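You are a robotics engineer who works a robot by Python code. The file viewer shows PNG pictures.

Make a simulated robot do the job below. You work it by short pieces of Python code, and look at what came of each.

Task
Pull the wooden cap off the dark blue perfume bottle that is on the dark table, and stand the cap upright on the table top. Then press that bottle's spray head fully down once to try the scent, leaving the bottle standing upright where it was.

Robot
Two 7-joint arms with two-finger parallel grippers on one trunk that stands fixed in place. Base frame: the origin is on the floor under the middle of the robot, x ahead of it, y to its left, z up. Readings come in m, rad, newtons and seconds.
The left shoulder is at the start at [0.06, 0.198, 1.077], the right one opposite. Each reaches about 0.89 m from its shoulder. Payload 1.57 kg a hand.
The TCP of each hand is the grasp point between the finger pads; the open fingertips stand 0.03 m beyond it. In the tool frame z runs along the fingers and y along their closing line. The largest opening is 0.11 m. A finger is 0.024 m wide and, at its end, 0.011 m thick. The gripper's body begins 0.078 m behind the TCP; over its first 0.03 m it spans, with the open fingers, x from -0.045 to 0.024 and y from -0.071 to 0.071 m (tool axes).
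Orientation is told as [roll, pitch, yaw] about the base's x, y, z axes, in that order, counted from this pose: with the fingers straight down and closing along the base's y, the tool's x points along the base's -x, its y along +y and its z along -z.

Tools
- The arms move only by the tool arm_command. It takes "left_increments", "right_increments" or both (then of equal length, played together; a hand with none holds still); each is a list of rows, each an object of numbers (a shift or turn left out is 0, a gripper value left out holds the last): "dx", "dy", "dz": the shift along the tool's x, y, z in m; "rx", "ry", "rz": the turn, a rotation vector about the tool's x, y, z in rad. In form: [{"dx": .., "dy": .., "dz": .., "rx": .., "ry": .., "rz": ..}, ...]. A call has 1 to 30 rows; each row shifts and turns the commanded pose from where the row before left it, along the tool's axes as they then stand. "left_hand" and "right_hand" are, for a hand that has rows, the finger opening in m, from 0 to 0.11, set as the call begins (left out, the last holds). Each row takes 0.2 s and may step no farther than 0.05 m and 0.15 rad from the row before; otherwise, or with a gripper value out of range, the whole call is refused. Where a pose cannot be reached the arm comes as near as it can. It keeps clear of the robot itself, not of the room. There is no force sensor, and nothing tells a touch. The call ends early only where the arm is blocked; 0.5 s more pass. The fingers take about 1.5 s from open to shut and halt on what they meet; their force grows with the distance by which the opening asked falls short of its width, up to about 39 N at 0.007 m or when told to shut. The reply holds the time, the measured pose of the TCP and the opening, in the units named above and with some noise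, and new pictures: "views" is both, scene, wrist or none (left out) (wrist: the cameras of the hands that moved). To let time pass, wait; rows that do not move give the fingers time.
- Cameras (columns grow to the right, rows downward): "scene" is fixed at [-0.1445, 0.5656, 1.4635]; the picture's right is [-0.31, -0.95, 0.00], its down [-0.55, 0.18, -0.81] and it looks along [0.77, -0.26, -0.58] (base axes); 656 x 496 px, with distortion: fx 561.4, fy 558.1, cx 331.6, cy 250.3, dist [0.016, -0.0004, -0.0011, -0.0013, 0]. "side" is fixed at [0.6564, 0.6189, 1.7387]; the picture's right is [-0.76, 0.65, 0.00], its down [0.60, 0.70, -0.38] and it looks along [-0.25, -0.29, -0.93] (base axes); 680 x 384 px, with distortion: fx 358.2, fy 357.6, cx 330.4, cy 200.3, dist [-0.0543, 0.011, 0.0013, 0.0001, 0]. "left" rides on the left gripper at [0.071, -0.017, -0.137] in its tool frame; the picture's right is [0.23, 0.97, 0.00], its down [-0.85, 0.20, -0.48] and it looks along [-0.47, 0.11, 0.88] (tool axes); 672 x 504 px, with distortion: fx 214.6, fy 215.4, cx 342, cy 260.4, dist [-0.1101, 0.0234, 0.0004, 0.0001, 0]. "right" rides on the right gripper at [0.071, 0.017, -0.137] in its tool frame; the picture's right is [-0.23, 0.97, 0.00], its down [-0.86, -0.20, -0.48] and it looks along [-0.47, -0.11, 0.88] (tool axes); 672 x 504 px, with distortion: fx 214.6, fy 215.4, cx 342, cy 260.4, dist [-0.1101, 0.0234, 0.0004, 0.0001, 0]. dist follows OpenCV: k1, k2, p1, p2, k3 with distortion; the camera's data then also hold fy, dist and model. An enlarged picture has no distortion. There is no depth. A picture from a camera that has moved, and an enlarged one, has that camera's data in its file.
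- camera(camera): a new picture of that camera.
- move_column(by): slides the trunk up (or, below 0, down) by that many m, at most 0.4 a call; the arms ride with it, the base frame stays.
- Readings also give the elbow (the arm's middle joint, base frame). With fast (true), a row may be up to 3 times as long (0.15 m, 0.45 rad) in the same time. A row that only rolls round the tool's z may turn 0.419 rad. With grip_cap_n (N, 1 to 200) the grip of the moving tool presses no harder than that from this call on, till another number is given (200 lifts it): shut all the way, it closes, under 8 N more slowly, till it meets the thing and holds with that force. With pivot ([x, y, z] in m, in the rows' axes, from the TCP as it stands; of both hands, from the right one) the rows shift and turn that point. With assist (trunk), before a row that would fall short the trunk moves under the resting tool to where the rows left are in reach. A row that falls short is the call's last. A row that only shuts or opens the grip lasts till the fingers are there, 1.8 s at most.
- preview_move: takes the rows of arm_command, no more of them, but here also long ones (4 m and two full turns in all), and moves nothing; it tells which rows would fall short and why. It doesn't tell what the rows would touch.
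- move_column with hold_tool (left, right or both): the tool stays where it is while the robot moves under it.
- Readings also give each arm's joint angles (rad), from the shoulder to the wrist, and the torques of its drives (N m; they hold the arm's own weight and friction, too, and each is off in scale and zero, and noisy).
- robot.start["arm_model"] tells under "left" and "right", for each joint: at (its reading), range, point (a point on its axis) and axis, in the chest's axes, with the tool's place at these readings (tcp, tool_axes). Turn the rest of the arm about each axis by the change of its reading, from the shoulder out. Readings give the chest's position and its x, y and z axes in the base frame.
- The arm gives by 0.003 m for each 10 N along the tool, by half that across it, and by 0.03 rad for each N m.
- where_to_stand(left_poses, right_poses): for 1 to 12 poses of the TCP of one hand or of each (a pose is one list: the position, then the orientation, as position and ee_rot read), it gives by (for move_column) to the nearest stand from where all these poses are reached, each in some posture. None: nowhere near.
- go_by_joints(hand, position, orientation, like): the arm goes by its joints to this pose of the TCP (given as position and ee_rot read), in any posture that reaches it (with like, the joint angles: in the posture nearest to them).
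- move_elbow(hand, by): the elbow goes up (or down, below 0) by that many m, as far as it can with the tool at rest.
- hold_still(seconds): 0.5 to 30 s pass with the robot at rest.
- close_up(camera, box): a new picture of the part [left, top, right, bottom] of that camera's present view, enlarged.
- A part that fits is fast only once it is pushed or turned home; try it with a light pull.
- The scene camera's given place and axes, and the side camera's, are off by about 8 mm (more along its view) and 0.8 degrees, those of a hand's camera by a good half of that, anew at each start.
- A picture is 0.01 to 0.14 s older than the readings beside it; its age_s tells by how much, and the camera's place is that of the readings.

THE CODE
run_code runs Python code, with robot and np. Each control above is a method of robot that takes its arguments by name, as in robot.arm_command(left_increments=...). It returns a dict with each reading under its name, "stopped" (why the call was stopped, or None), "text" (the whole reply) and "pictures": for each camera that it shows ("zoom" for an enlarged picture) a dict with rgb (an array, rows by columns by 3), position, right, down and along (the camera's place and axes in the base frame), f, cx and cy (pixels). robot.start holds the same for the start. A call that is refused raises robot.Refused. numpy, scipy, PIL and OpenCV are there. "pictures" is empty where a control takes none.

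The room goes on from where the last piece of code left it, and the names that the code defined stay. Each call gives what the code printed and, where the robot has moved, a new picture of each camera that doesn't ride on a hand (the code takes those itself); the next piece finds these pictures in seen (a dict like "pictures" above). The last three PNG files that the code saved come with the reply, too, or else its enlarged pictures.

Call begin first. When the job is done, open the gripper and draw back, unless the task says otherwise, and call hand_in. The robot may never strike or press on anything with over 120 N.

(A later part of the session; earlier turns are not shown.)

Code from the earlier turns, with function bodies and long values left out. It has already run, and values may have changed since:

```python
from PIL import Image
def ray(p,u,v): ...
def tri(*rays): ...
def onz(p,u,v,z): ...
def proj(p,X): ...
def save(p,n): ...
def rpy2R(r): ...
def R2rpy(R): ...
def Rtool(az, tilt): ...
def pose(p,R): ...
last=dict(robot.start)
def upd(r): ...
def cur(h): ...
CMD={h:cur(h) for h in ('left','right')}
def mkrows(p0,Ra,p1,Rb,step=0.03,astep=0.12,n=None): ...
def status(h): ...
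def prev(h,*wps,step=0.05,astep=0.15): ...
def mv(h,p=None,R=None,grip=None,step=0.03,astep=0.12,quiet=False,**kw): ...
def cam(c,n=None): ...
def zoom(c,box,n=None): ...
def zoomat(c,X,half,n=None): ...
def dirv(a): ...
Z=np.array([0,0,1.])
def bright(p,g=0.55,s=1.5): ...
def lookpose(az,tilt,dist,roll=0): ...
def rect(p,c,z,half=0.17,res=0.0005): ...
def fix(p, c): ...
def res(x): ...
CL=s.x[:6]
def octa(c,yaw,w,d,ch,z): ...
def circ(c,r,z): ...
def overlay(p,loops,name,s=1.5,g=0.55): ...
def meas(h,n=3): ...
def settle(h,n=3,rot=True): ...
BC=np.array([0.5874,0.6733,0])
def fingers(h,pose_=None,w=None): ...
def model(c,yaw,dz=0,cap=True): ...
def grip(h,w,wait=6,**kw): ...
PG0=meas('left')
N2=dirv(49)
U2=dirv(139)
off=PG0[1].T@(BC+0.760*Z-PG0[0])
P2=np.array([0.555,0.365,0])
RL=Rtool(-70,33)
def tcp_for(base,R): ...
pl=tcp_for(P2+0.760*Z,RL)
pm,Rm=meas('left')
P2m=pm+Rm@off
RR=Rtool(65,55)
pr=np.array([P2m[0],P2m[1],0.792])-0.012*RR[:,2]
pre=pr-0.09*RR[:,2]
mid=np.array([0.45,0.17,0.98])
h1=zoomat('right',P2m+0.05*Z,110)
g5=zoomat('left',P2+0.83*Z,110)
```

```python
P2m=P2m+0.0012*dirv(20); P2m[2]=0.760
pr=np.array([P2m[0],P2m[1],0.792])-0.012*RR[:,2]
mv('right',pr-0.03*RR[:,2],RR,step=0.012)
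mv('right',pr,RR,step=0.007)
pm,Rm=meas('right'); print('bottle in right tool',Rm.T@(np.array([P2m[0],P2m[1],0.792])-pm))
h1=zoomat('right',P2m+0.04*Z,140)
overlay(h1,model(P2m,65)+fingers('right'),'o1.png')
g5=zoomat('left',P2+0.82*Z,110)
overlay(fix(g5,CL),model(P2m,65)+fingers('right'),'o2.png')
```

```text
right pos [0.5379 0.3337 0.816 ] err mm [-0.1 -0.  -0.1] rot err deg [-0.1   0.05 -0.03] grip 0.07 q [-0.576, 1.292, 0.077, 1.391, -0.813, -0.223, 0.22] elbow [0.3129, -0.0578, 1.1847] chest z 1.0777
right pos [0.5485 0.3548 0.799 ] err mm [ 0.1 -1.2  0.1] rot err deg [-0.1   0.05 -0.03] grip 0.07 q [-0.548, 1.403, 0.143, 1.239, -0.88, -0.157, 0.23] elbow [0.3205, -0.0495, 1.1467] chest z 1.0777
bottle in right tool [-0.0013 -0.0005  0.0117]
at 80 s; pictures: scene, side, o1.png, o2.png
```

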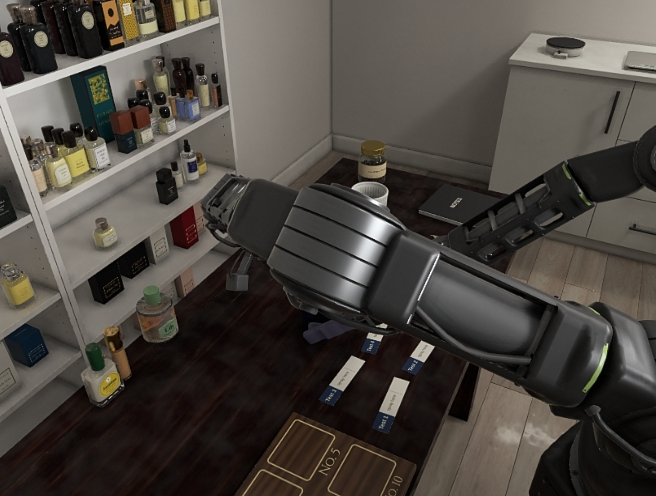

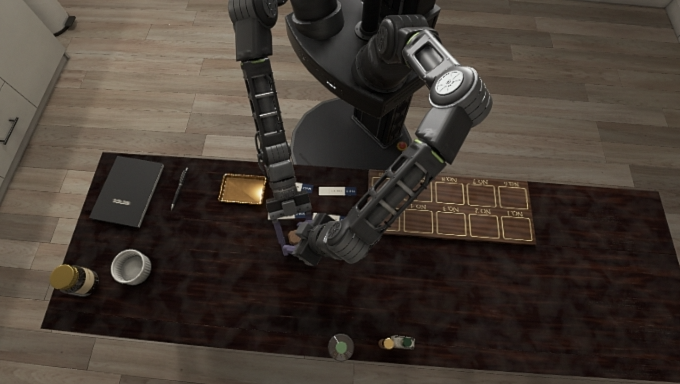

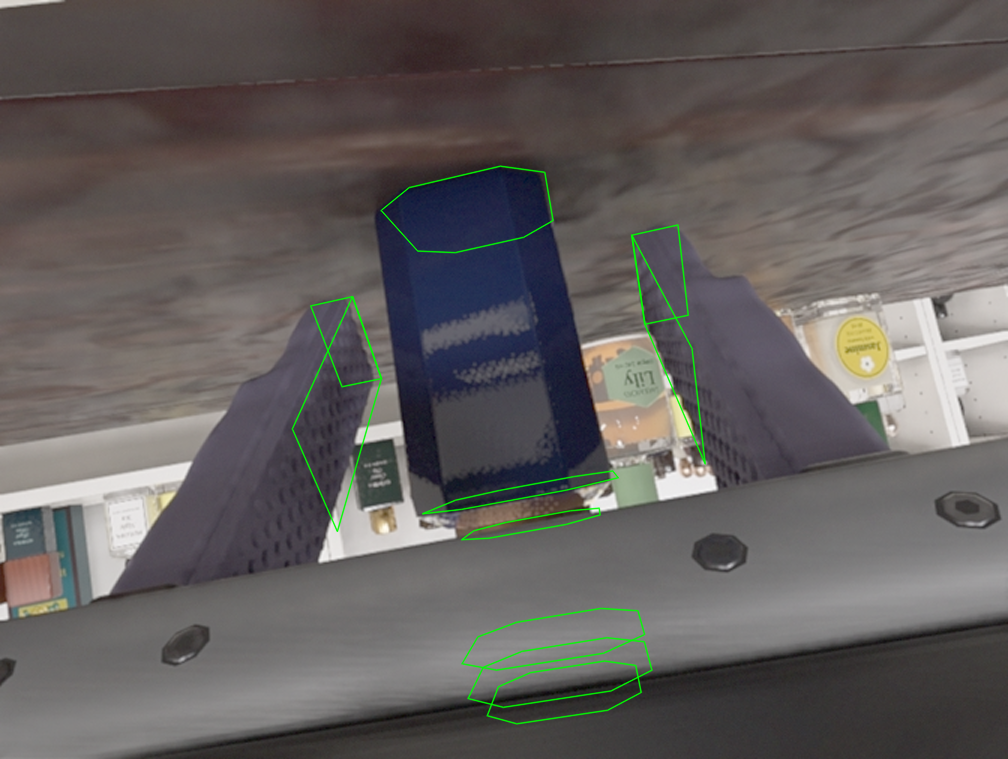

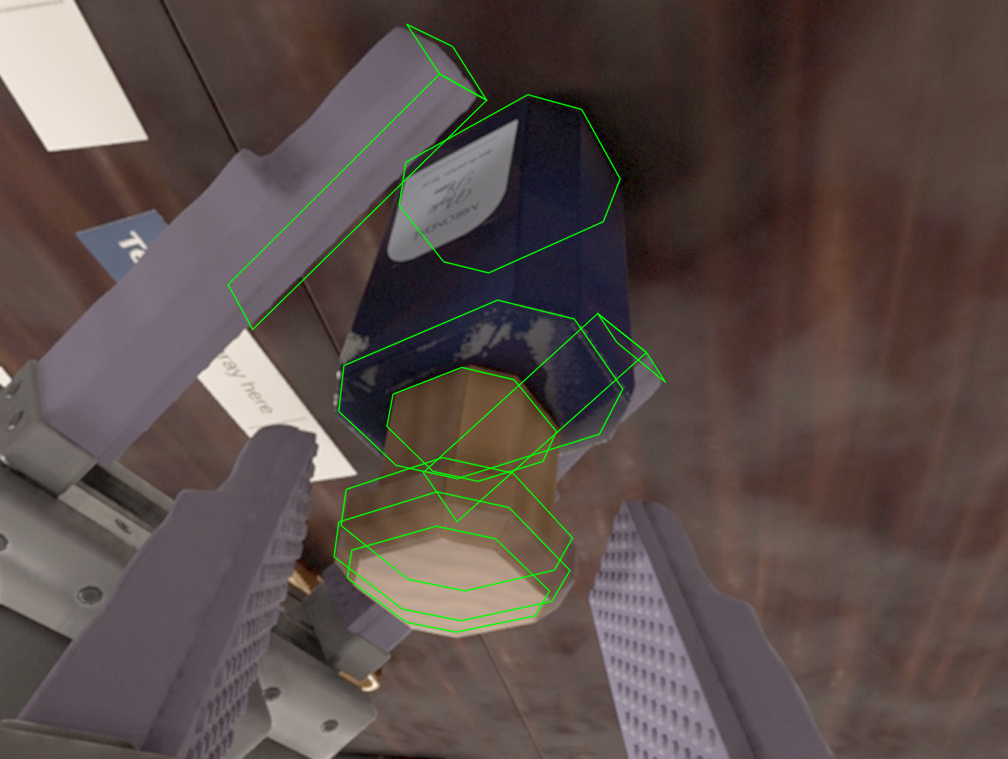

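```python
mv('right',pr-0.0008*RR[:,1],RR)
grip('right',0.048)
grip('right',0.0,wait=9,grip_cap_n=12)
grip('right',0.0,wait=4,grip_cap_n=200)
grip('left',0.046)
grip('left',0.0,wait=9,grip_cap_n=12)
grip('left',0.0,wait=4,grip_cap_n=200)
PL0=meas('left'); PR0=meas('right',2)
print(PL0[0],last['left_joint torques'],last['right_joint torques'])
g3=zoomat('left',P2+0.82*Z,90)
p0=CMD['left'][0].copy()
for dz in (0.004,0.008,0.012):
    mv('left',p0+dz*Z,RL,step=0.002)
    print(dz,last['left_joint torques'],last['right_position'],last['right_joint torques'])
g5=zoomat('left',P2+0.82*Z,90)
Image.fromarray(np.hstack([bright(g3,s=1),bright(g5,s=1)])).save('o1.png')
```

```text
right pos [0.5503 0.3558 0.798 ] err mm [ 1.2  0.1 -0.9] rot err deg [-0.1   0.05 -0.03] grip 0.07 q [-0.545, 1.403, 0.145, 1.239, -0.881, -0.157, 0.23] elbow [0.3232, -0.0465, 1.1486] chest z 1.0777
right pos [0.5503 0.356  0.7979] err mm [ 1.2  0.3 -1. ] rot err deg [-0.19  0.13  0.08] grip 0.0479 q [-0.545, 1.405, 0.147, 1.237, -0.883, -0.154, 0.23] elbow [0.3232, -0.0465, 1.1486] chest z 1.0777
right pos [0.5506 0.3559 0.7985] err mm [ 1.5  0.2 -0.4] rot err deg [0.04 0.2  0.08] grip 0.0395 q [-0.541, 1.405, 0.15, 1.237, -0.885, -0.155, 0.23] elbow [0.3222, -0.051, 1.1486] chest z 1.0777
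right pos [0.5495 0.3567 0.7981] err mm [ 0.4  1.  -0.8] rot err deg [-0.09 -0.07  0.06] grip 0.0392 q [-0.55, 1.403, 0.138, 1.239, -0.874, -0.161, 0.229] elbow [0.3225, -0.0459, 1.1494] chest z 1.0777
left pos [0.5509 0.3746 0.8729] err mm [-3.   0.8 -0.2] rot err deg [ 0.    0.15 -0.17] grip 0.0458 q [1.077, 0.778, 0.796, 1.419, -0.309, 1.052, -1.581] elbow [0.196, 0.4524, 1.2028] chest z 1.0777
left pos [0.5505 0.3743 0.8727] err mm [-3.4  0.5 -0.4] rot err deg [ 0.05  0.02 -0.24] grip 0.0365 q [1.077, 0.778, 0.796, 1.421, -0.311, 1.051, -1.585] elbow [0.196, 0.4524, 1.2028] chest z 1.0777
left pos [0.5507 0.3744 0.8728] err mm [-3.2  0.6 -0.3] rot err deg [ 0.07  0.13 -0.25] grip 0.0358 q [1.075, 0.778, 0.794, 1.417, -0.311, 1.054, -1.583] elbow [0.196, 0.4524, 1.2028] chest z 1.0777
[0.5507 0.3744 0.8728] [-5.54, -16.68, 6.89, -5.19, 0.76, -0.6, 0.1] [-6.51, -14.92, 5.96, -6.06, 0.06, -1.45, -0.32]
left pos [0.5503 0.3749 0.8735] err mm [-3.6  1.1 -3.6] rot err deg [ 0.08  0.28 -0.23] grip 0.0358 q [1.075, 0.775, 0.794, 1.419, -0.309, 1.056, -1.581] elbow [0.1915, 0.4501, 1.2031] chest z 1.0776
0.004 [-6.18, -19.6, 8.82, -5.64, 1.33, -0.72, 0.13] [0.5499, 0.3549, 0.7996] [-5.25, -14.57, 5.77, -5.27, -0.38, -0.33, -0.32]
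left pos [0.5524 0.3724 0.8802] err mm [-1.5 -1.4 -0.9] rot err deg [-0.01  0.2  -0.2 ] grip 0.0358 q [1.072, 0.768, 0.799, 1.415, -0.304, 1.065, -1.578] elbow [0.1944, 0.4461, 1.2058] chest z 1.0777
0.008 [-4.8, -16.89, 6.07, -3.61, 0.53, -0.01, 0.08] [0.5483, 0.3557, 0.7988] [-5.54, -16.66, 5.31, -7.99, 0.17, -1.35, -0.1]
left pos [0.5521 0.374  0.8833] err mm [-1.8  0.2 -1.8] rot err deg [-0.05  0.29 -0.26] grip 0.0358 q [1.073, 0.761, 0.801, 1.414, -0.3, 1.073, -1.578] elbow [0.1911, 0.4446, 1.2039] chest z 1.0777
0.012 [-5.04, -17.35, 6.47, -4.27, 0.68, -0.09, 0.06] [0.5483, 0.3558, 0.7988] [-4.94, -16.59, 5.46, -8.05, 0.06, -1.3, -0.06]
at 98 s; pictures: scene, side, o1.png
```

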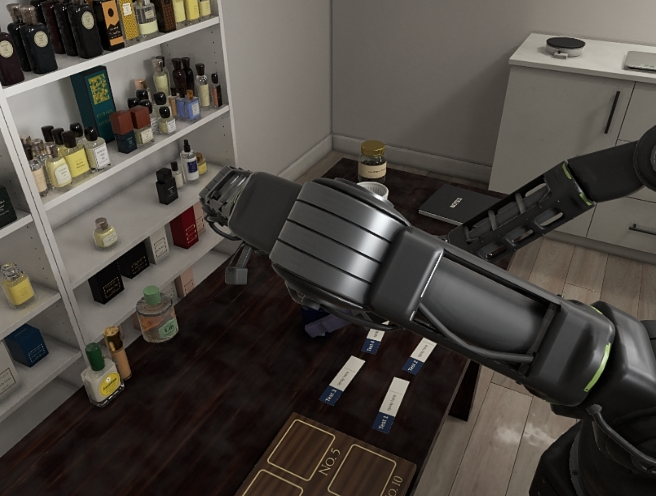

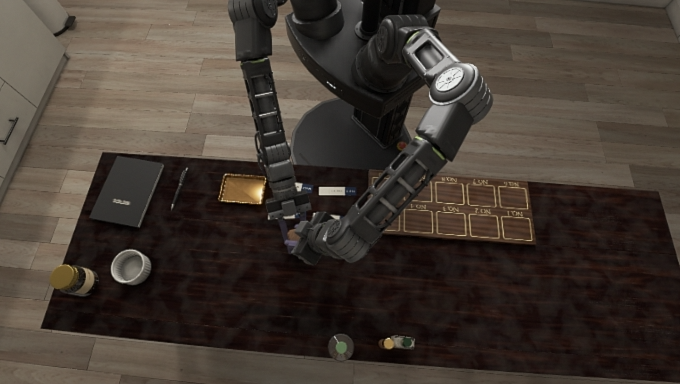

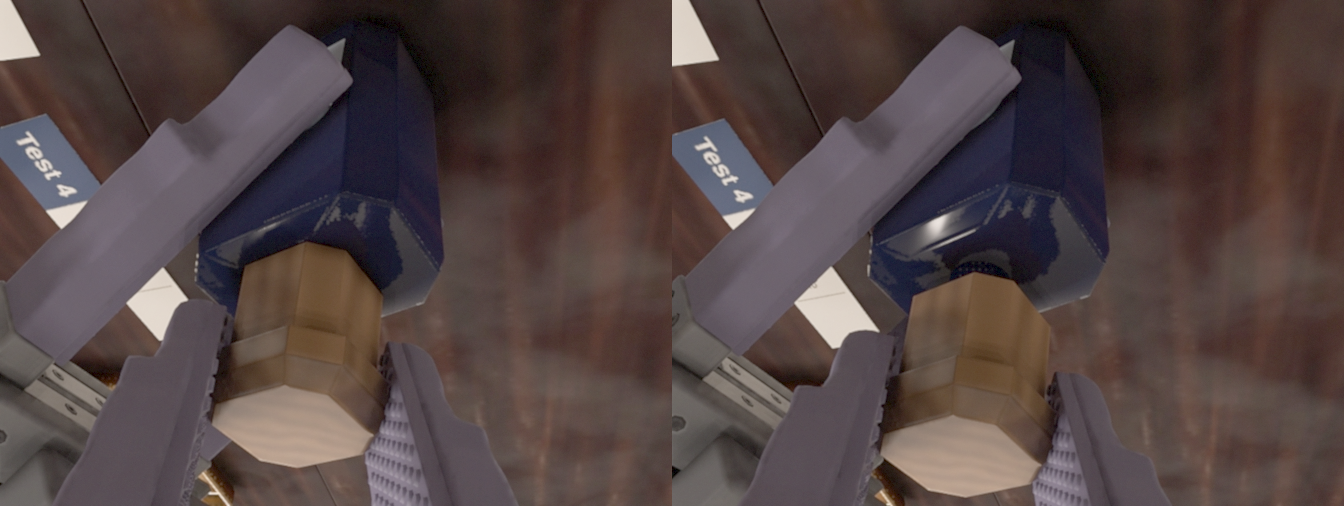

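```python
mv('left',p0+0.035*Z,RL,step=0.004)
mv('left',p0+0.06*Z,RL,step=0.008)
s1=zoomat('left',P2m+0.085*Z,56,'s1.png')
s2=zoomat('scene',P2m+0.07*Z,55,'s2.png')
```

```text
left pos [0.5515 0.3739 0.9058] err mm [-2.4  0.1 -2.3] rot err deg [-0.05  0.29 -0.26] grip 0.0358 q [1.075, 0.721, 0.817, 1.414, -0.281, 1.107, -1.567] elbow [0.1885, 0.4433, 1.2187] chest z 1.0777
left pos [0.5513 0.3746 0.9319] err mm [-2.6  0.8 -1.2] rot err deg [-0.05  0.29 -0.26] grip 0.0358 q [1.07, 0.686, 0.831, 1.395, -0.26, 1.15, -1.555] elbow [0.1886, 0.4386, 1.2259] chest z 1.0777
at 100 s; pictures: scene, side, s1.png, s2.png
```

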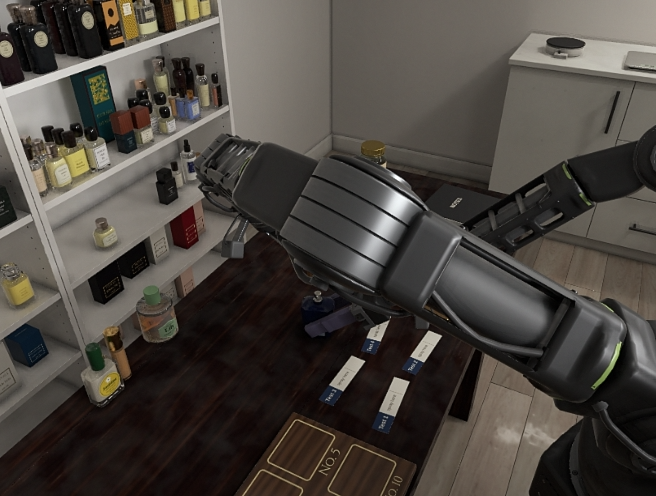

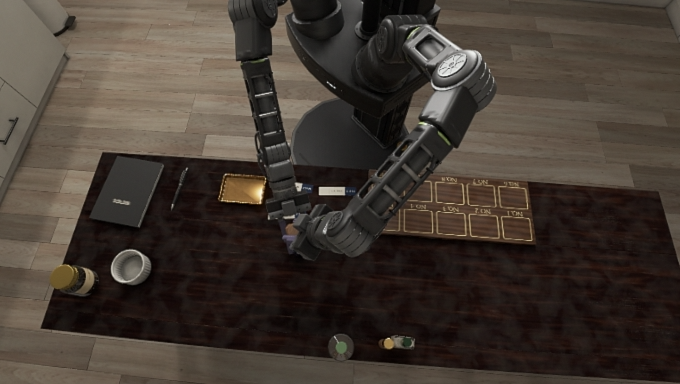

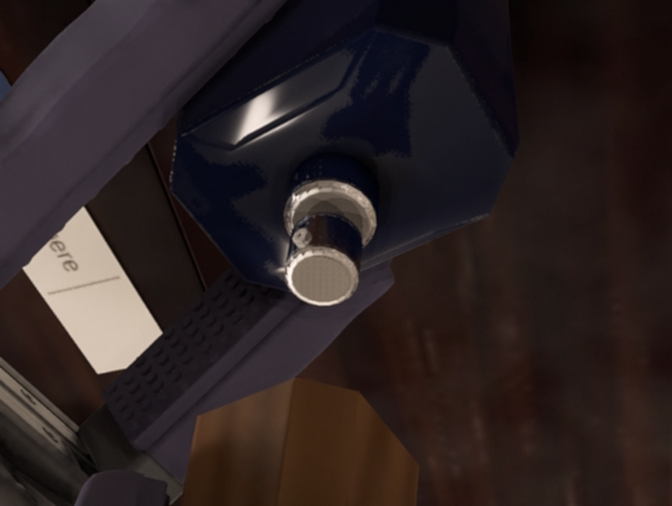

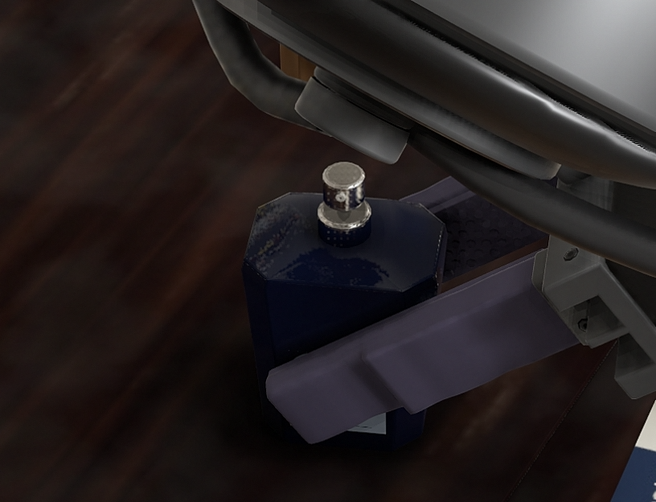

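```python
offc=PL0[1].T@(np.array([P2m[0],P2m[1],0.8324])-PL0[0]); print(offc)
PC=np.array([0.40,0.625,0.760]); RC=Rtool(4,33)
pc=PC-RC@offc; print(pc)
prev('left',(pc+0.13*Z,RC),(pc,RC))
mv('left',pc+0.13*Z,RC,step=0.02,astep=0.08)
mv('left',pc+0.03*Z,RC,step=0.02)
mv('left',pc+0.008*Z,RC,step=0.006)
pm,Rm=meas('left');print(pm+Rm@offc,last['left_joint torques'])
s1=zoomat('left',PC+0.02*Z,70,'s1.png')
s2=zoomat('scene',PC+0.02*Z,55,'s2.png')
```

```text
[ 0.0139 -0.0014  0.0391]
[0.3903 0.6258 0.8004]
every row is in reach
left pos [0.389  0.6257 0.9299] err mm [-1.3 -0.1 -0.5] rot err deg [0.09 0.12 0.02] grip 0.0358 q [1.752, 0.258, 0.768, 1.777, 0.258, 0.583, -1.267] elbow [0.0661, 0.3977, 1.3107] chest z 1.0755
left pos [0.3878 0.6269 0.8303] err mm [-2.5  1.1 -0.1] rot err deg [ 0.09  0.12 -0.16] grip 0.0358 q [1.674, 0.494, 0.686, 1.78, 0.169, 0.384, -1.318] elbow [0.0669, 0.4467, 1.2601] chest z 1.0755
left pos [0.3886 0.6269 0.8082] err mm [-1.7  1.1 -0.2] rot err deg [ 0.09  0.12 -0.16] grip 0.0358 q [1.656, 0.55, 0.667, 1.766, 0.152, 0.347, -1.33] elbow [0.0692, 0.4578, 1.2454] chest z 1.0755
[0.398  0.6259 0.7679] [-2.49, -15.58, 4.36, -4.63, 0.28, -0.21, 0.08]
at 109 s; pictures: scene, side, s1.png, s2.png
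```

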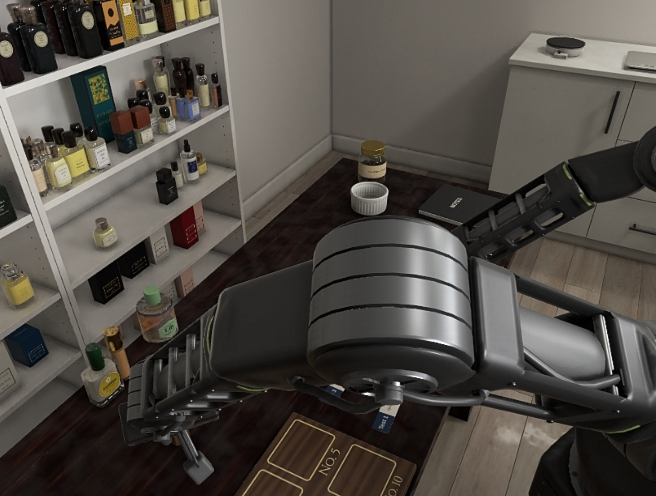

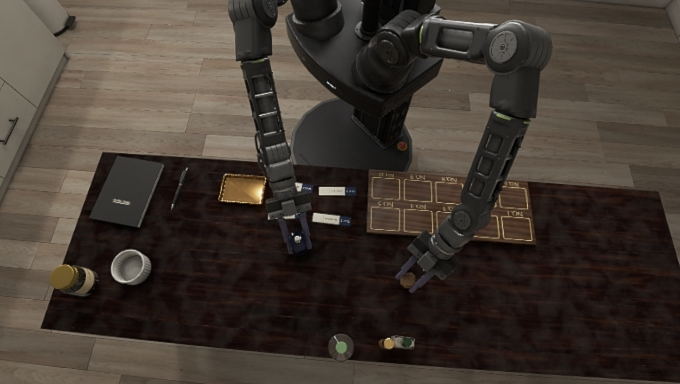

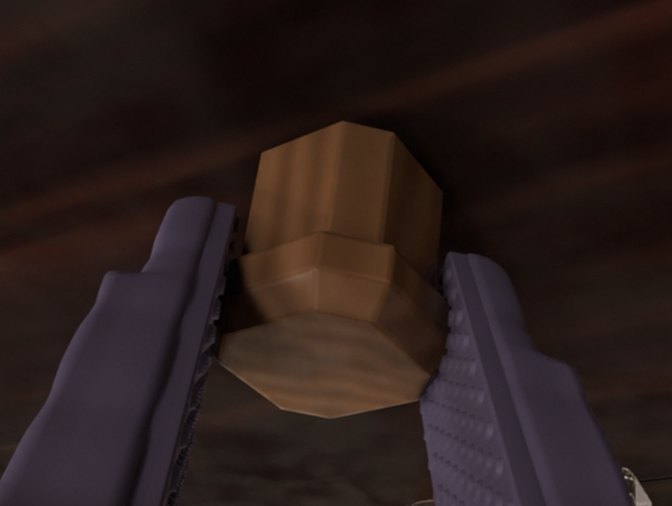

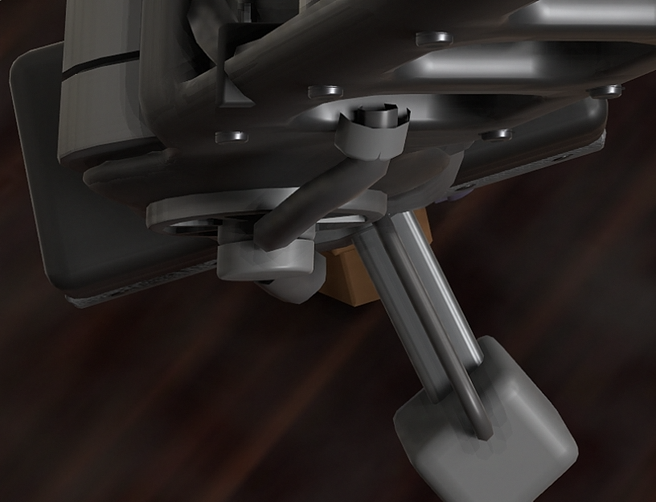

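```python
for dz in (0.005,0.003,0.0015,0.0,-0.001,-0.002):
    mv('left',pc+dz*Z,RC,step=0.002,quiet=True)
    pm,Rm=meas('left',1)
    tq=np.array(last['left_joint torques'])
    print(dz,pm+Rm@offc,tq)
    if dz==0.005: tq0=tq
    if tq[5]-tq0[5]>0.35 and tq[1]-tq0[1]>1.0: print('touch');break
```

```text
0.005 [0.3983 0.6273 0.7652] [ -2.52 -15.79   4.42  -4.58   0.29  -0.2    0.06]
0.003 [0.3983 0.6268 0.7646] [ -2.44 -15.8    4.43  -4.55   0.27  -0.22   0.05]
0.0015 [0.3988 0.6258 0.761 ] [ -2.4  -15.67   4.46  -4.52   0.29  -0.21   0.07]
0.0 [0.3987 0.6257 0.7609] [ -1.9  -14.59   3.29  -4.08   0.11  -0.22   0.06]
-0.001 [0.3987 0.6257 0.7609] [ -1.54 -13.65   2.61  -3.66   0.01  -0.25   0.04]
-0.002 [0.3987 0.6257 0.7609] [ -1.35 -12.87   2.04  -3.22  -0.08  -0.28   0.03]
at 115 s; pictures: scene, side
```

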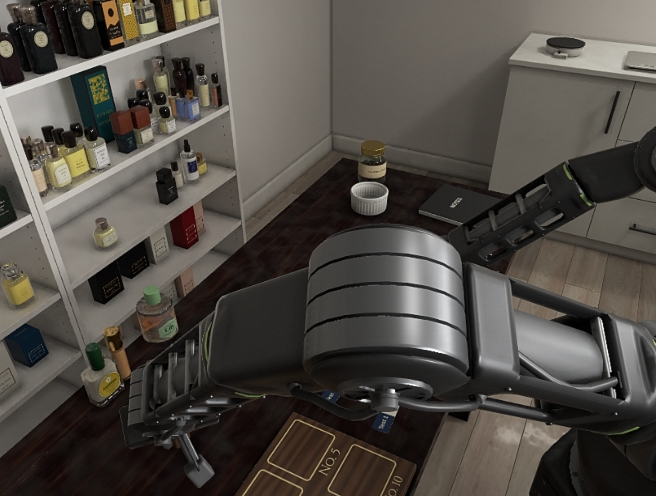

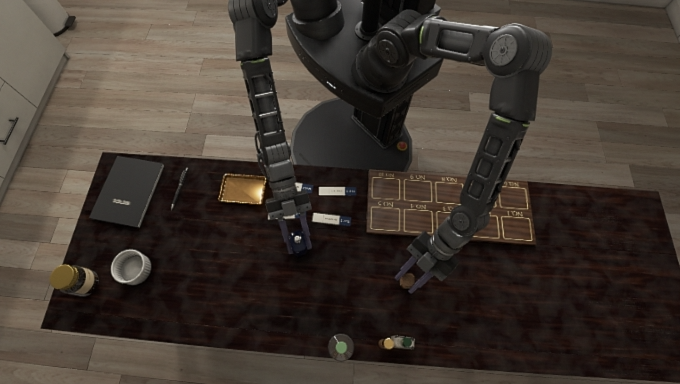

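```python
mv('left',pc+0.0005*Z,RC,step=0.002)
grip('left',0.043,wait=5)
grip('left',0.062,wait=4)
mv('left',pc+0.05*Z,RC,step=0.01)
s1=zoomat('left',PC+0.02*Z,60,'s1.png')
mv('left',pc+0.13*Z,RC,step=0.02)
# look at the bottle from its label side
RN=Rtool(-25,55)
NECK=np.array([P2m[0],P2m[1],0.838])
pv=NECK-0.085*dirv(-25)+0.045*Z
prev('left',(pv+0.06*Z,RN),(pv,RN),(NECK,RN))
s2=zoomat('scene',P2m+0.07*Z,55,'s2.png')
```

```text
left pos [0.3892 0.6266 0.8013] err mm [-1.1  0.8  0.4] rot err deg [ 0.09  0.06 -0.04] grip 0.0358 q [1.648, 0.567, 0.658, 1.759, 0.145, 0.34, -1.332] elbow [0.0689, 0.4613, 1.2383] chest z 1.0767
left pos [0.3893 0.6267 0.802 ] err mm [-1.   0.9  1.1] rot err deg [ 0.03  0.23 -0.02] grip 0.0431 q [1.644, 0.569, 0.654, 1.758, 0.143, 0.34, -1.33] elbow [0.0683, 0.4613, 1.2409] chest z 1.0767
left pos [0.3898 0.6267 0.8018] err mm [-0.5  0.9  0.9] rot err deg [-0.06  0.22 -0.08] grip 0.0617 q [1.641, 0.569, 0.653, 1.756, 0.143, 0.342, -1.326] elbow [0.0713, 0.4627, 1.2418] chest z 1.0767
left pos [0.3881 0.6272 0.8503] err mm [-2.2  1.4 -0.1] rot err deg [-0.07  0.28 -0.08] grip 0.0617 q [1.703, 0.459, 0.728, 1.778, 0.131, 0.422, -1.262] elbow [0.0659, 0.4416, 1.2699] chest z 1.0777
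left pos [0.3897 0.626  0.9301] err mm [-0.6  0.2 -0.3] rot err deg [-0.06  0.22 -0.08] grip 0.0617 q [1.763, 0.272, 0.791, 1.766, 0.223, 0.583, -1.237] elbow [0.0635, 0.4008, 1.3099] chest z 1.0777
every row is in reach
at 121 s; pictures: scene, side, s1.png, s2.png
```

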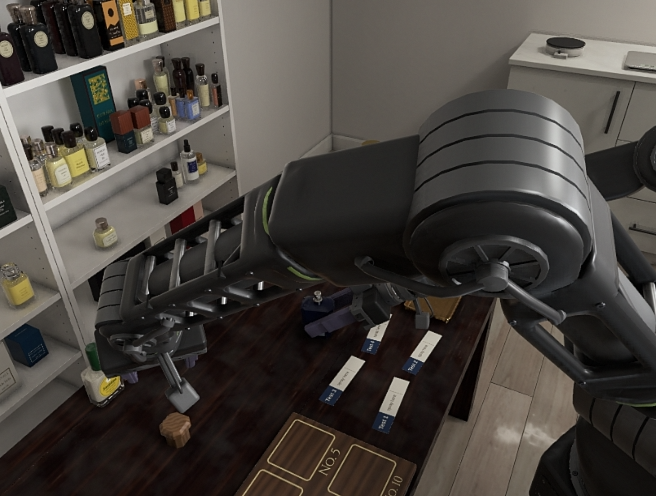

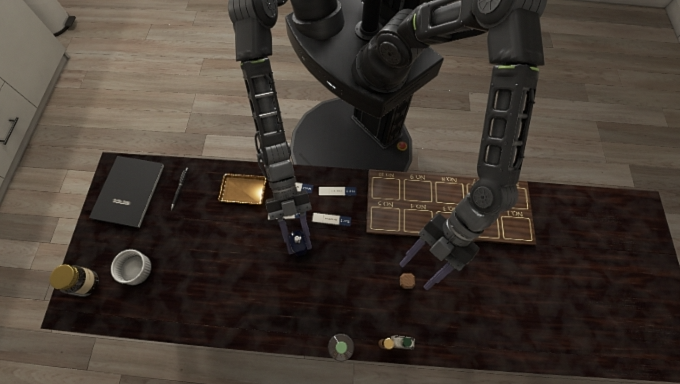

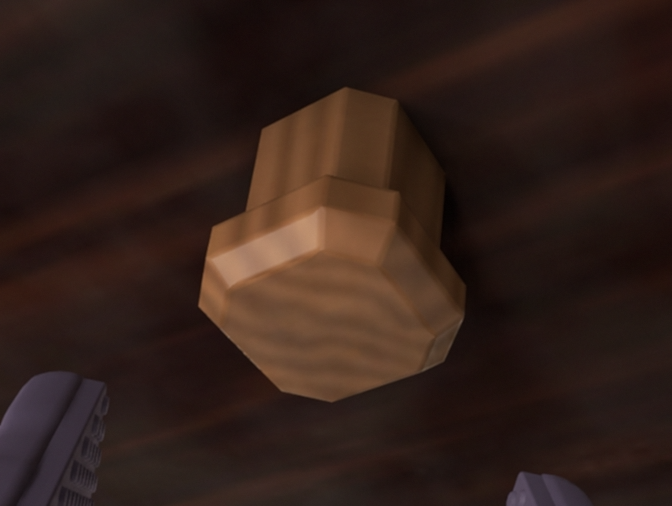

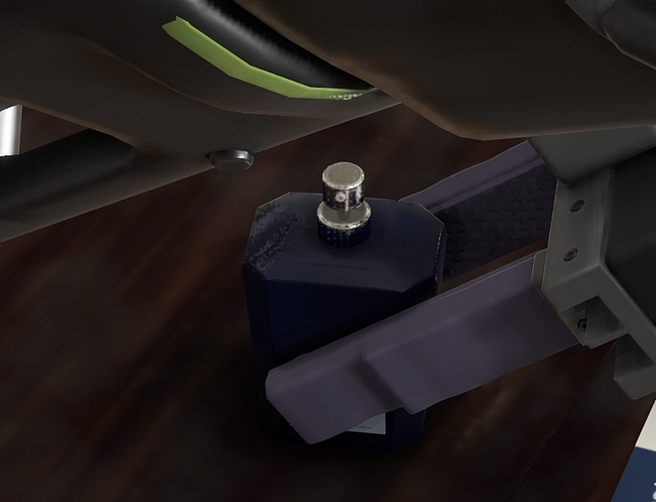

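```python
print(last['right_position'],last['right_joint torques'])
grip('right',0.046,wait=5)
grip('right',0.07,wait=4)
pr1=CMD['right'][0].copy()
mv('right',pr1-0.04*RR[:,2],RR,step=0.01)
mv('right',pr1-0.075*dirv(65)+0.045*Z,RR,step=0.015)
n1=zoomat('right',P2m+0.075*Z,56,'n1.png')
mv('right',mid,Rtool(50,40),step=0.025)
mv('right',[0.40,0.0,1.03],Rtool(20,15),step=0.03)
n2=zoomat('side',P2m+0.075*Z,28,'n2.png')
```

```text
[0.5483, 0.356, 0.7988] [-5.03, -16.35, 4.72, -7.59, 0.17, -1.21, -0.1]
right pos [0.5481 0.3553 0.7983] err mm [-1.  -0.4 -0.6] rot err deg [-0.11  0.02  0.1 ] grip 0.0457 q [-0.546, 1.403, 0.143, 1.239, -0.878, -0.159, 0.229] elbow [0.3216, -0.0505, 1.1497] chest z 1.0777
right pos [0.5496 0.3557 0.7975] err mm [ 0.5  0.  -1.4] rot err deg [-0.2   0.1  -0.08] grip 0.0698 q [-0.541, 1.405, 0.15, 1.236, -0.887, -0.152, 0.229] elbow [0.3267, -0.0535, 1.1445] chest z 1.0777
right pos [0.5351 0.3268 0.8213] err mm [-0.1  0.8 -0.5] rot err deg [-0.2   0.1  -0.08] grip 0.0698 q [-0.574, 1.26, 0.07, 1.435, -0.799, -0.234, 0.206] elbow [0.3125, -0.0617, 1.1918] chest z 1.0777
right pos [0.5168 0.2884 0.8438] err mm [-0.6  0.7 -0.1] rot err deg [-0.11  0.02 -0.07] grip 0.0698 q [-0.588, 1.108, 0.014, 1.651, -0.74, -0.316, 0.168] elbow [0.3038, -0.0811, 1.231] chest z 1.0777
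right pos [0.4486 0.1705 0.9792] err mm [-1.4  0.5 -0.8] rot err deg [ 0.1  -0.31 -0.24] grip 0.0698 q [-0.901, 0.485, -0.176, 2.079, -0.457, 0.138, 0.25] elbow [0.1731, -0.1635, 1.365] chest z 1.0777
right pos [ 0.397  -0.0011  1.0283] err mm [-3.  -1.1 -1.7] rot err deg [-0.18 -0.14 -0.06] grip 0.0698 q [-0.998, 0.147, -0.328, 2.121, -0.403, 0.887, 0.541] elbow [0.109, -0.2448, 1.3828] chest z 1.0771
at 131 s; pictures: scene, side, n1.png, n2.png
```

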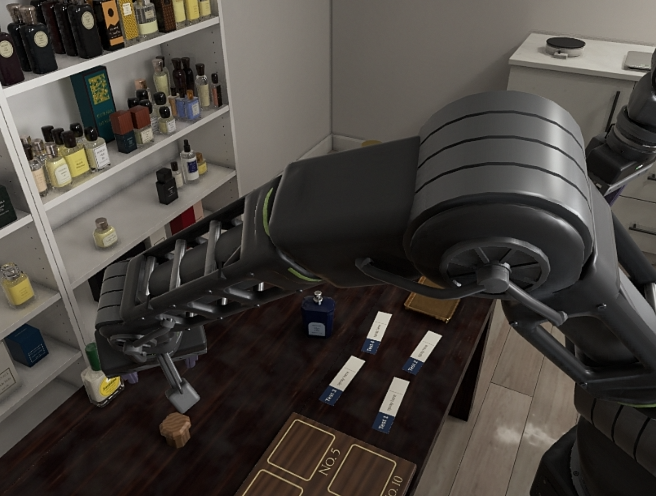

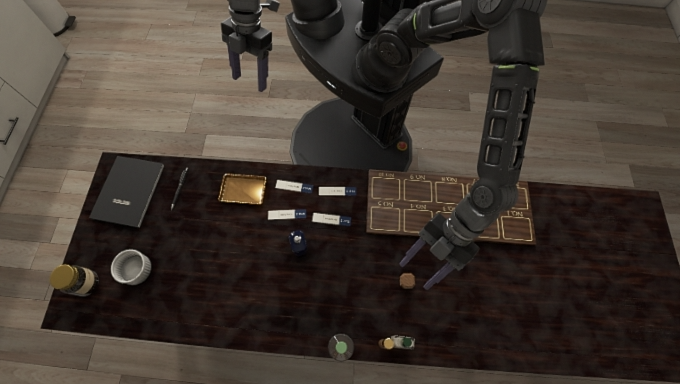

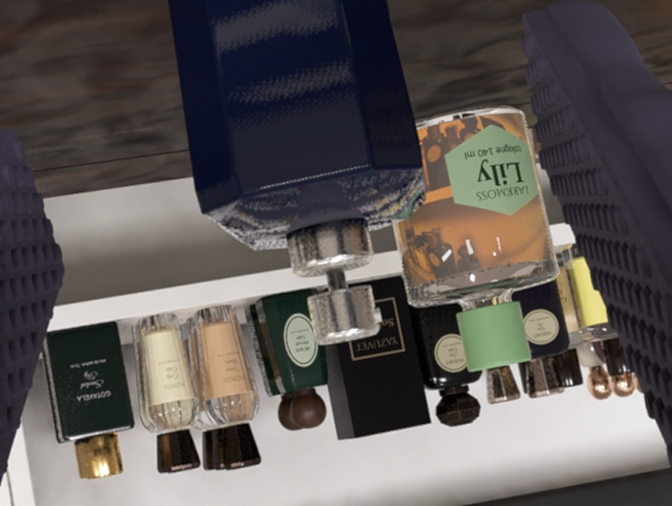

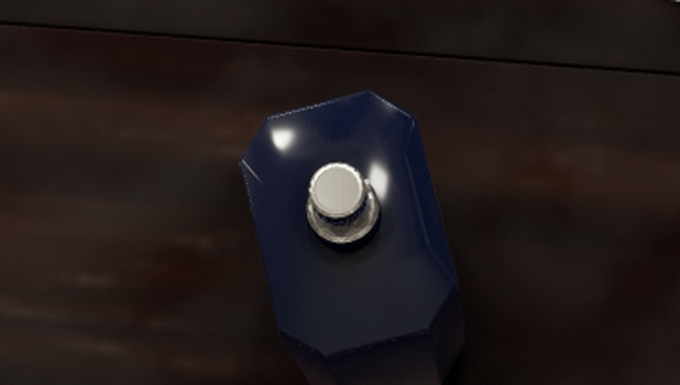

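```python
RN=Rtool(-25,55)
pb=P2m+0.035*Z-0.020*RN[:,2]
preb=pb-0.075*dirv(-25)+0.04*Z
prev('left',(preb+0.08*Z,RN),(preb,RN),(pb,RN))
mv('left',preb+0.08*Z,RN,grip=0.08,step=0.025)
n3=zoomat('left',P2m+0.06*Z,60)
mv('left',preb,RN,step=0.015)
meas('left',1)
n4=zoomat('left',P2m+0.05*Z,75)
def model2(c,yaw,dz=0):
    return model(c,yaw,dz,cap=False)+[circ(c,0.0075,0.8315+dz),circ(c,0.0075,0.839+dz),circ(c,0.006,0.8435+dz),circ(c,0.006,0.852+dz)]
overlay(fix(n3,CL),model2(P2m,65),'o1.png')
overlay(fix(n4,CL),model2(P2m,65)+fingers('left'),'o2.png')
```

```text
every row is in reach
left pos [0.4695 0.4026 0.9262] err mm [-0.2 -0.9 -0.3] rot err deg [ 0.08  0.02 -0.23] grip 0.08 q [2.005, 0.504, 1.299, 2.157, 0.586, 0.408, -1.96] elbow [0.0252, 0.4353, 1.2714] chest z 1.0761
left pos [0.4664 0.4023 0.8458] err mm [-3.3 -1.2 -0.7] rot err deg [ 0.11  0.07 -0.12] grip 0.08 q [1.866, 0.747, 1.105, 2.128, 0.473, 0.274, -2.061] elbow [0.0284, 0.4783, 1.2037] chest z 1.0761
at 136 s; pictures: scene, side, o1.png, o2.png
```

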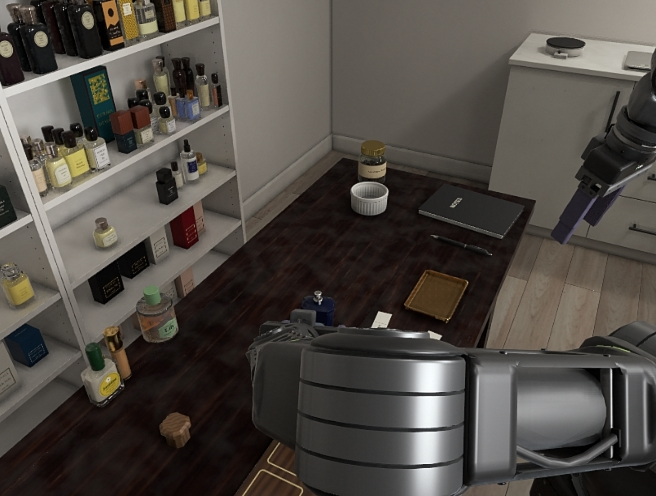

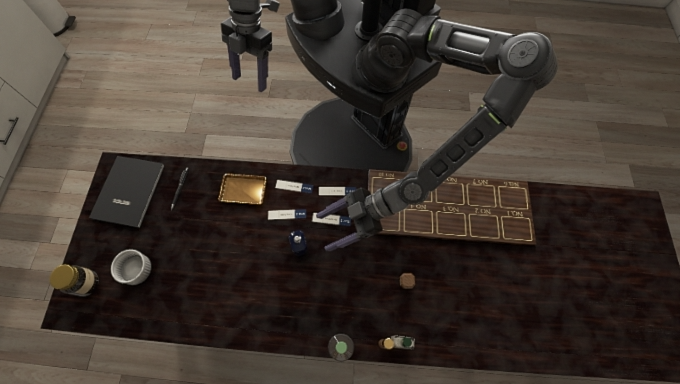

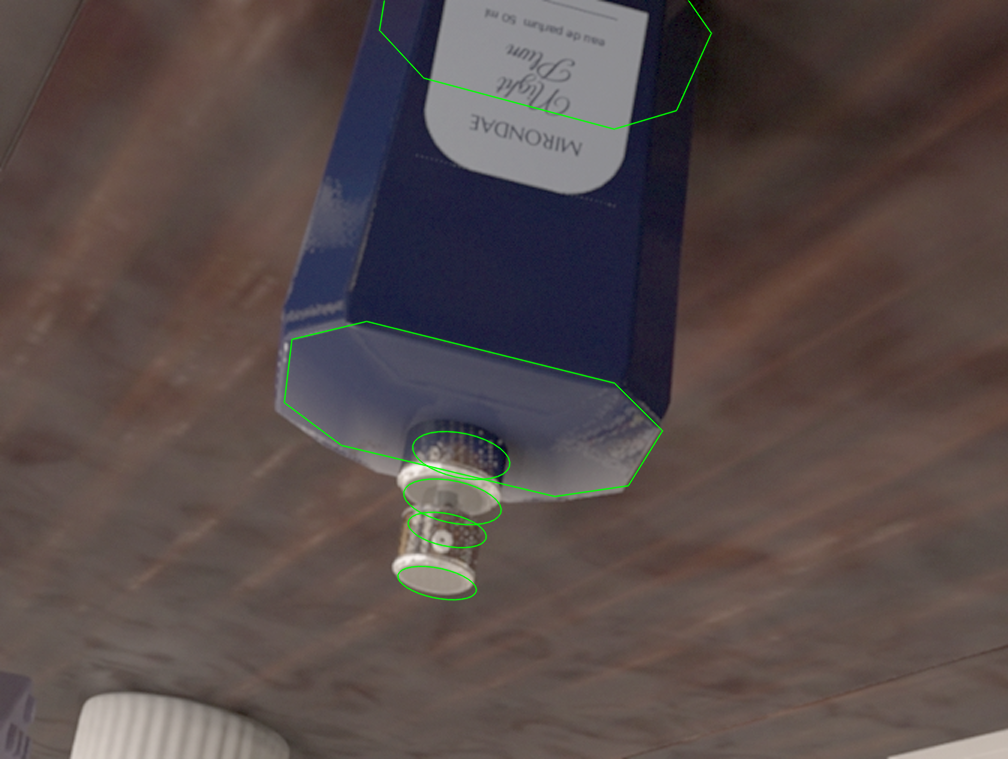

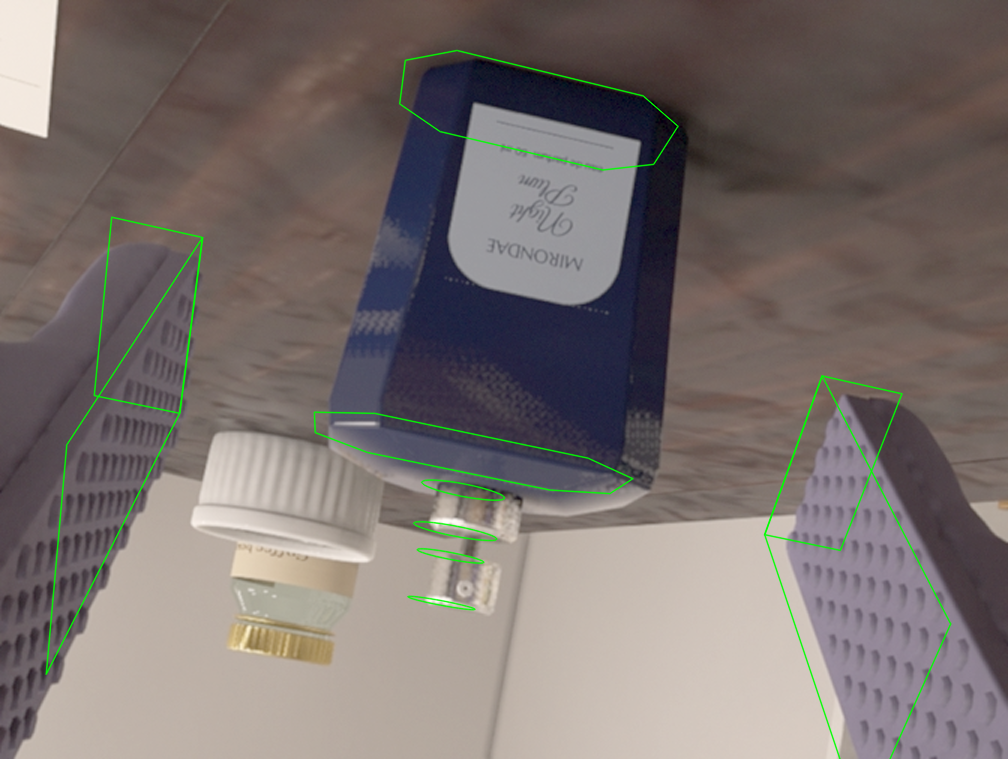

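```python
def onplane(p,u,v,X0,n):
    o,d=ray(p,u,v);return o+d*((X0-o)@n)/(d@n)
q=fix(n4,CL)
for nm,uv in [('head top',(463,606)),('head bottom',(469,560)),('collar top',(474,534)),('nozzle',(465,589))]:
    X=onplane(q,uv[0]/1.5,uv[1]/1.5,P2m,dirv(-25)); print(nm,X,(X-P2m)@dirv(65))
for nm,uv in [('head top',(345,338)),('head bottom',(340,290)),('collar top',(333,268))]:
    X=onplane(n1,*uv,P2m,dirv(65)); print('R',nm,X,(X-P2m)@dirv(-25))
print(tri(ray(fix(n3,CL),434/1.5,578/1.5),ray(q,463/1.5,606/1.5)))
P3=P2m+0.003*dirv(65)
pb=P3+0.035*Z-0.020*RN[:,2]
mv('left',pb-0.035*RN[:,2],RN,step=0.012)
mv('left',pb,RN,step=0.007)
pm,Rm=meas('left',2)
n5=zoomat('left',P3+0.04*Z,110)
overlay(fix(n5,CL),model2(P3,65)+fingers('left'),'o2.png')
n2=zoomat('side',P3+0.05*Z,35,'n2.png')
```

```text
head top [0.5542 0.3685 0.8519] 0.003978385852124089
head bottom [0.554  0.3681 0.8437] 0.003496405322985111
collar top [0.554  0.3681 0.8389] 0.0035044124327739535
nozzle [0.5541 0.3683 0.8489] 0.003762758123885162
R head top [0.5543 0.3641 0.8505] 0.0019239173133380092
R head bottom [0.5535 0.3645 0.8415] 0.0011104152549624411
R collar top [0.554  0.3642 0.8372] 0.0016057254284978905
(array([0.551 , 0.3673, 0.8521]), [0.0022, 0.0022])
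left pos [0.5108 0.3864 0.8262] err mm [-2.2 -0.3 -0.3] rot err deg [ 0.13  0.12 -0.06] grip 0.08 q [1.667, 0.834, 1.012, 2.035, 0.454, 0.188, -2.023] elbow [0.0674, 0.4937, 1.1749] chest z 1.0761
left pos [0.5358 0.3741 0.8059] err mm [-3.1 -0.5 -0.6] rot err deg [ 0.13  0.12 -0.06] grip 0.08 q [1.562, 0.909, 0.963, 1.976, 0.44, 0.136, -2.018] elbow [0.0947, 0.4967, 1.1486] chest z 1.0761
at 140 s; pictures: scene, side, o2.png, n2.png
```

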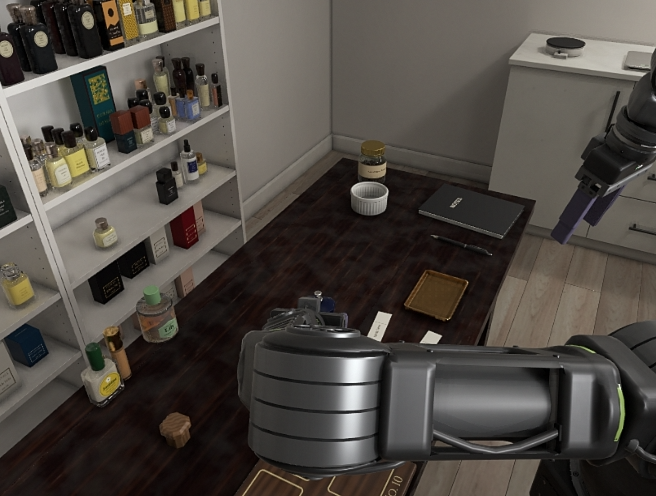

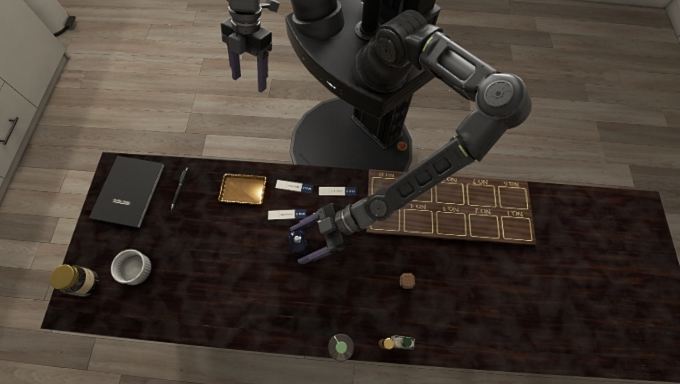

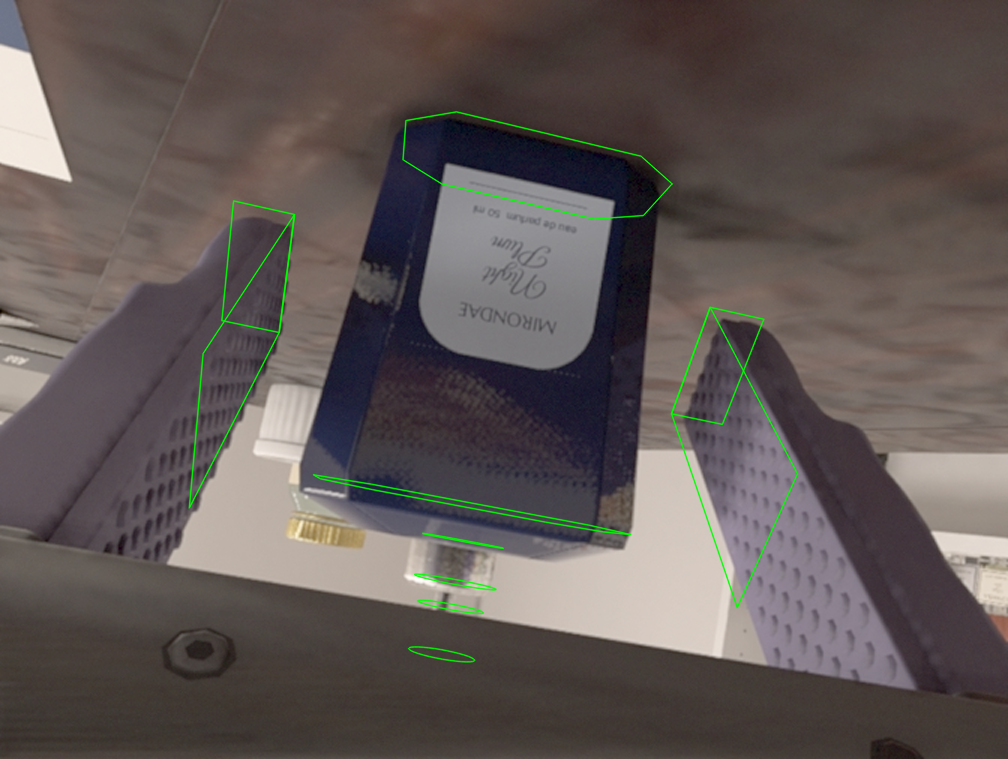

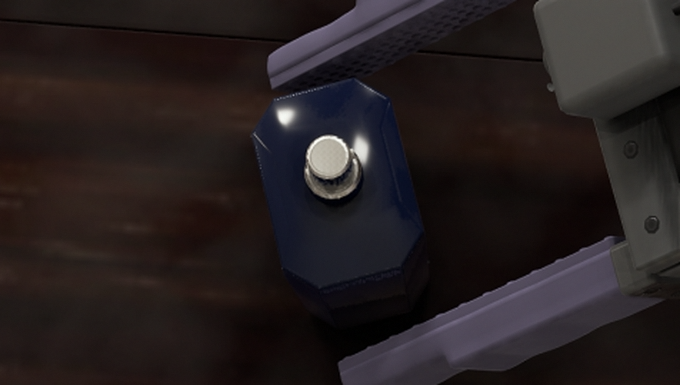

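```python
P3=P3-0.001*dirv(65)
mv('left',pb+0.002*dirv(-25),RN)
grip('left',0.062)
grip('left',0.0,wait=9,grip_cap_n=10)
grip('left',0.0,wait=4,grip_cap_n=25)
PB0=meas('left')
offb=PB0[1].T@(P3-PB0[0]); print(offb); offb[1]=0
n5=zoomat('left',P3+0.04*Z,110)
p1=CMD['left'][0].copy()
mv('left',p1+0.012*Z,RN,step=0.003)
n6=zoomat('left',P3+0.052*Z,110)
Image.fromarray(np.hstack([bright(n5,s=1),bright(n6,s=1)])).save('o1.png')
RH=Rtool(49,55)
HOME=BC+0.760*Z
def tb(b,dz=0,a=0): return HOME+b*N2+a*U2+dz*Z-RH@offb
prev('left',(tb(-0.07,0.012),RH),(tb(-0.035),RH),(tb(-0.01),RH))
```

```text
left pos [0.5393 0.3736 0.8073] err mm [-1.4 -0.1  0.8] rot err deg [ 0.13  0.12 -0.06] grip 0.08 q [1.559, 0.908, 0.963, 1.974, 0.44, 0.134, -2.014] elbow [0.0956, 0.4974, 1.1514] chest z 1.0761
left pos [0.5397 0.3736 0.807 ] err mm [-1.  -0.1  0.5] rot err deg [ 0.07  0.15 -0.04] grip 0.062 q [1.555, 0.908, 0.96, 1.972, 0.442, 0.136, -2.012] elbow [0.0956, 0.4974, 1.1514] chest z 1.0761
left pos [0.5396 0.3738 0.8071] err mm [-1.1  0.1  0.6] rot err deg [0.18 0.23 0.06] grip 0.056 q [1.555, 0.906, 0.96, 1.972, 0.44, 0.134, -2.012] elbow [0.0956, 0.4974, 1.1514] chest z 1.0761
left pos [0.5389 0.3731 0.8069] err mm [-1.8 -0.6  0.4] rot err deg [ 0.11  0.32 -0.03] grip 0.0557 q [1.559, 0.906, 0.962, 1.976, 0.44, 0.133, -2.012] elbow [0.0956, 0.4974, 1.1514] chest z 1.0761
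[0.0291 0.0005 0.0401]
left pos [0.5402 0.3732 0.8191] err mm [-0.5 -0.5  0.6] rot err deg [ 0.07  0.22 -0.09] grip 0.0557 q [1.555, 0.867, 0.972, 1.986, 0.452, 0.141, -1.988] elbow [0.0953, 0.4973, 1.1649] chest z 1.0761
every row is in reach
at 148 s; pictures: scene, side, o1.png
```

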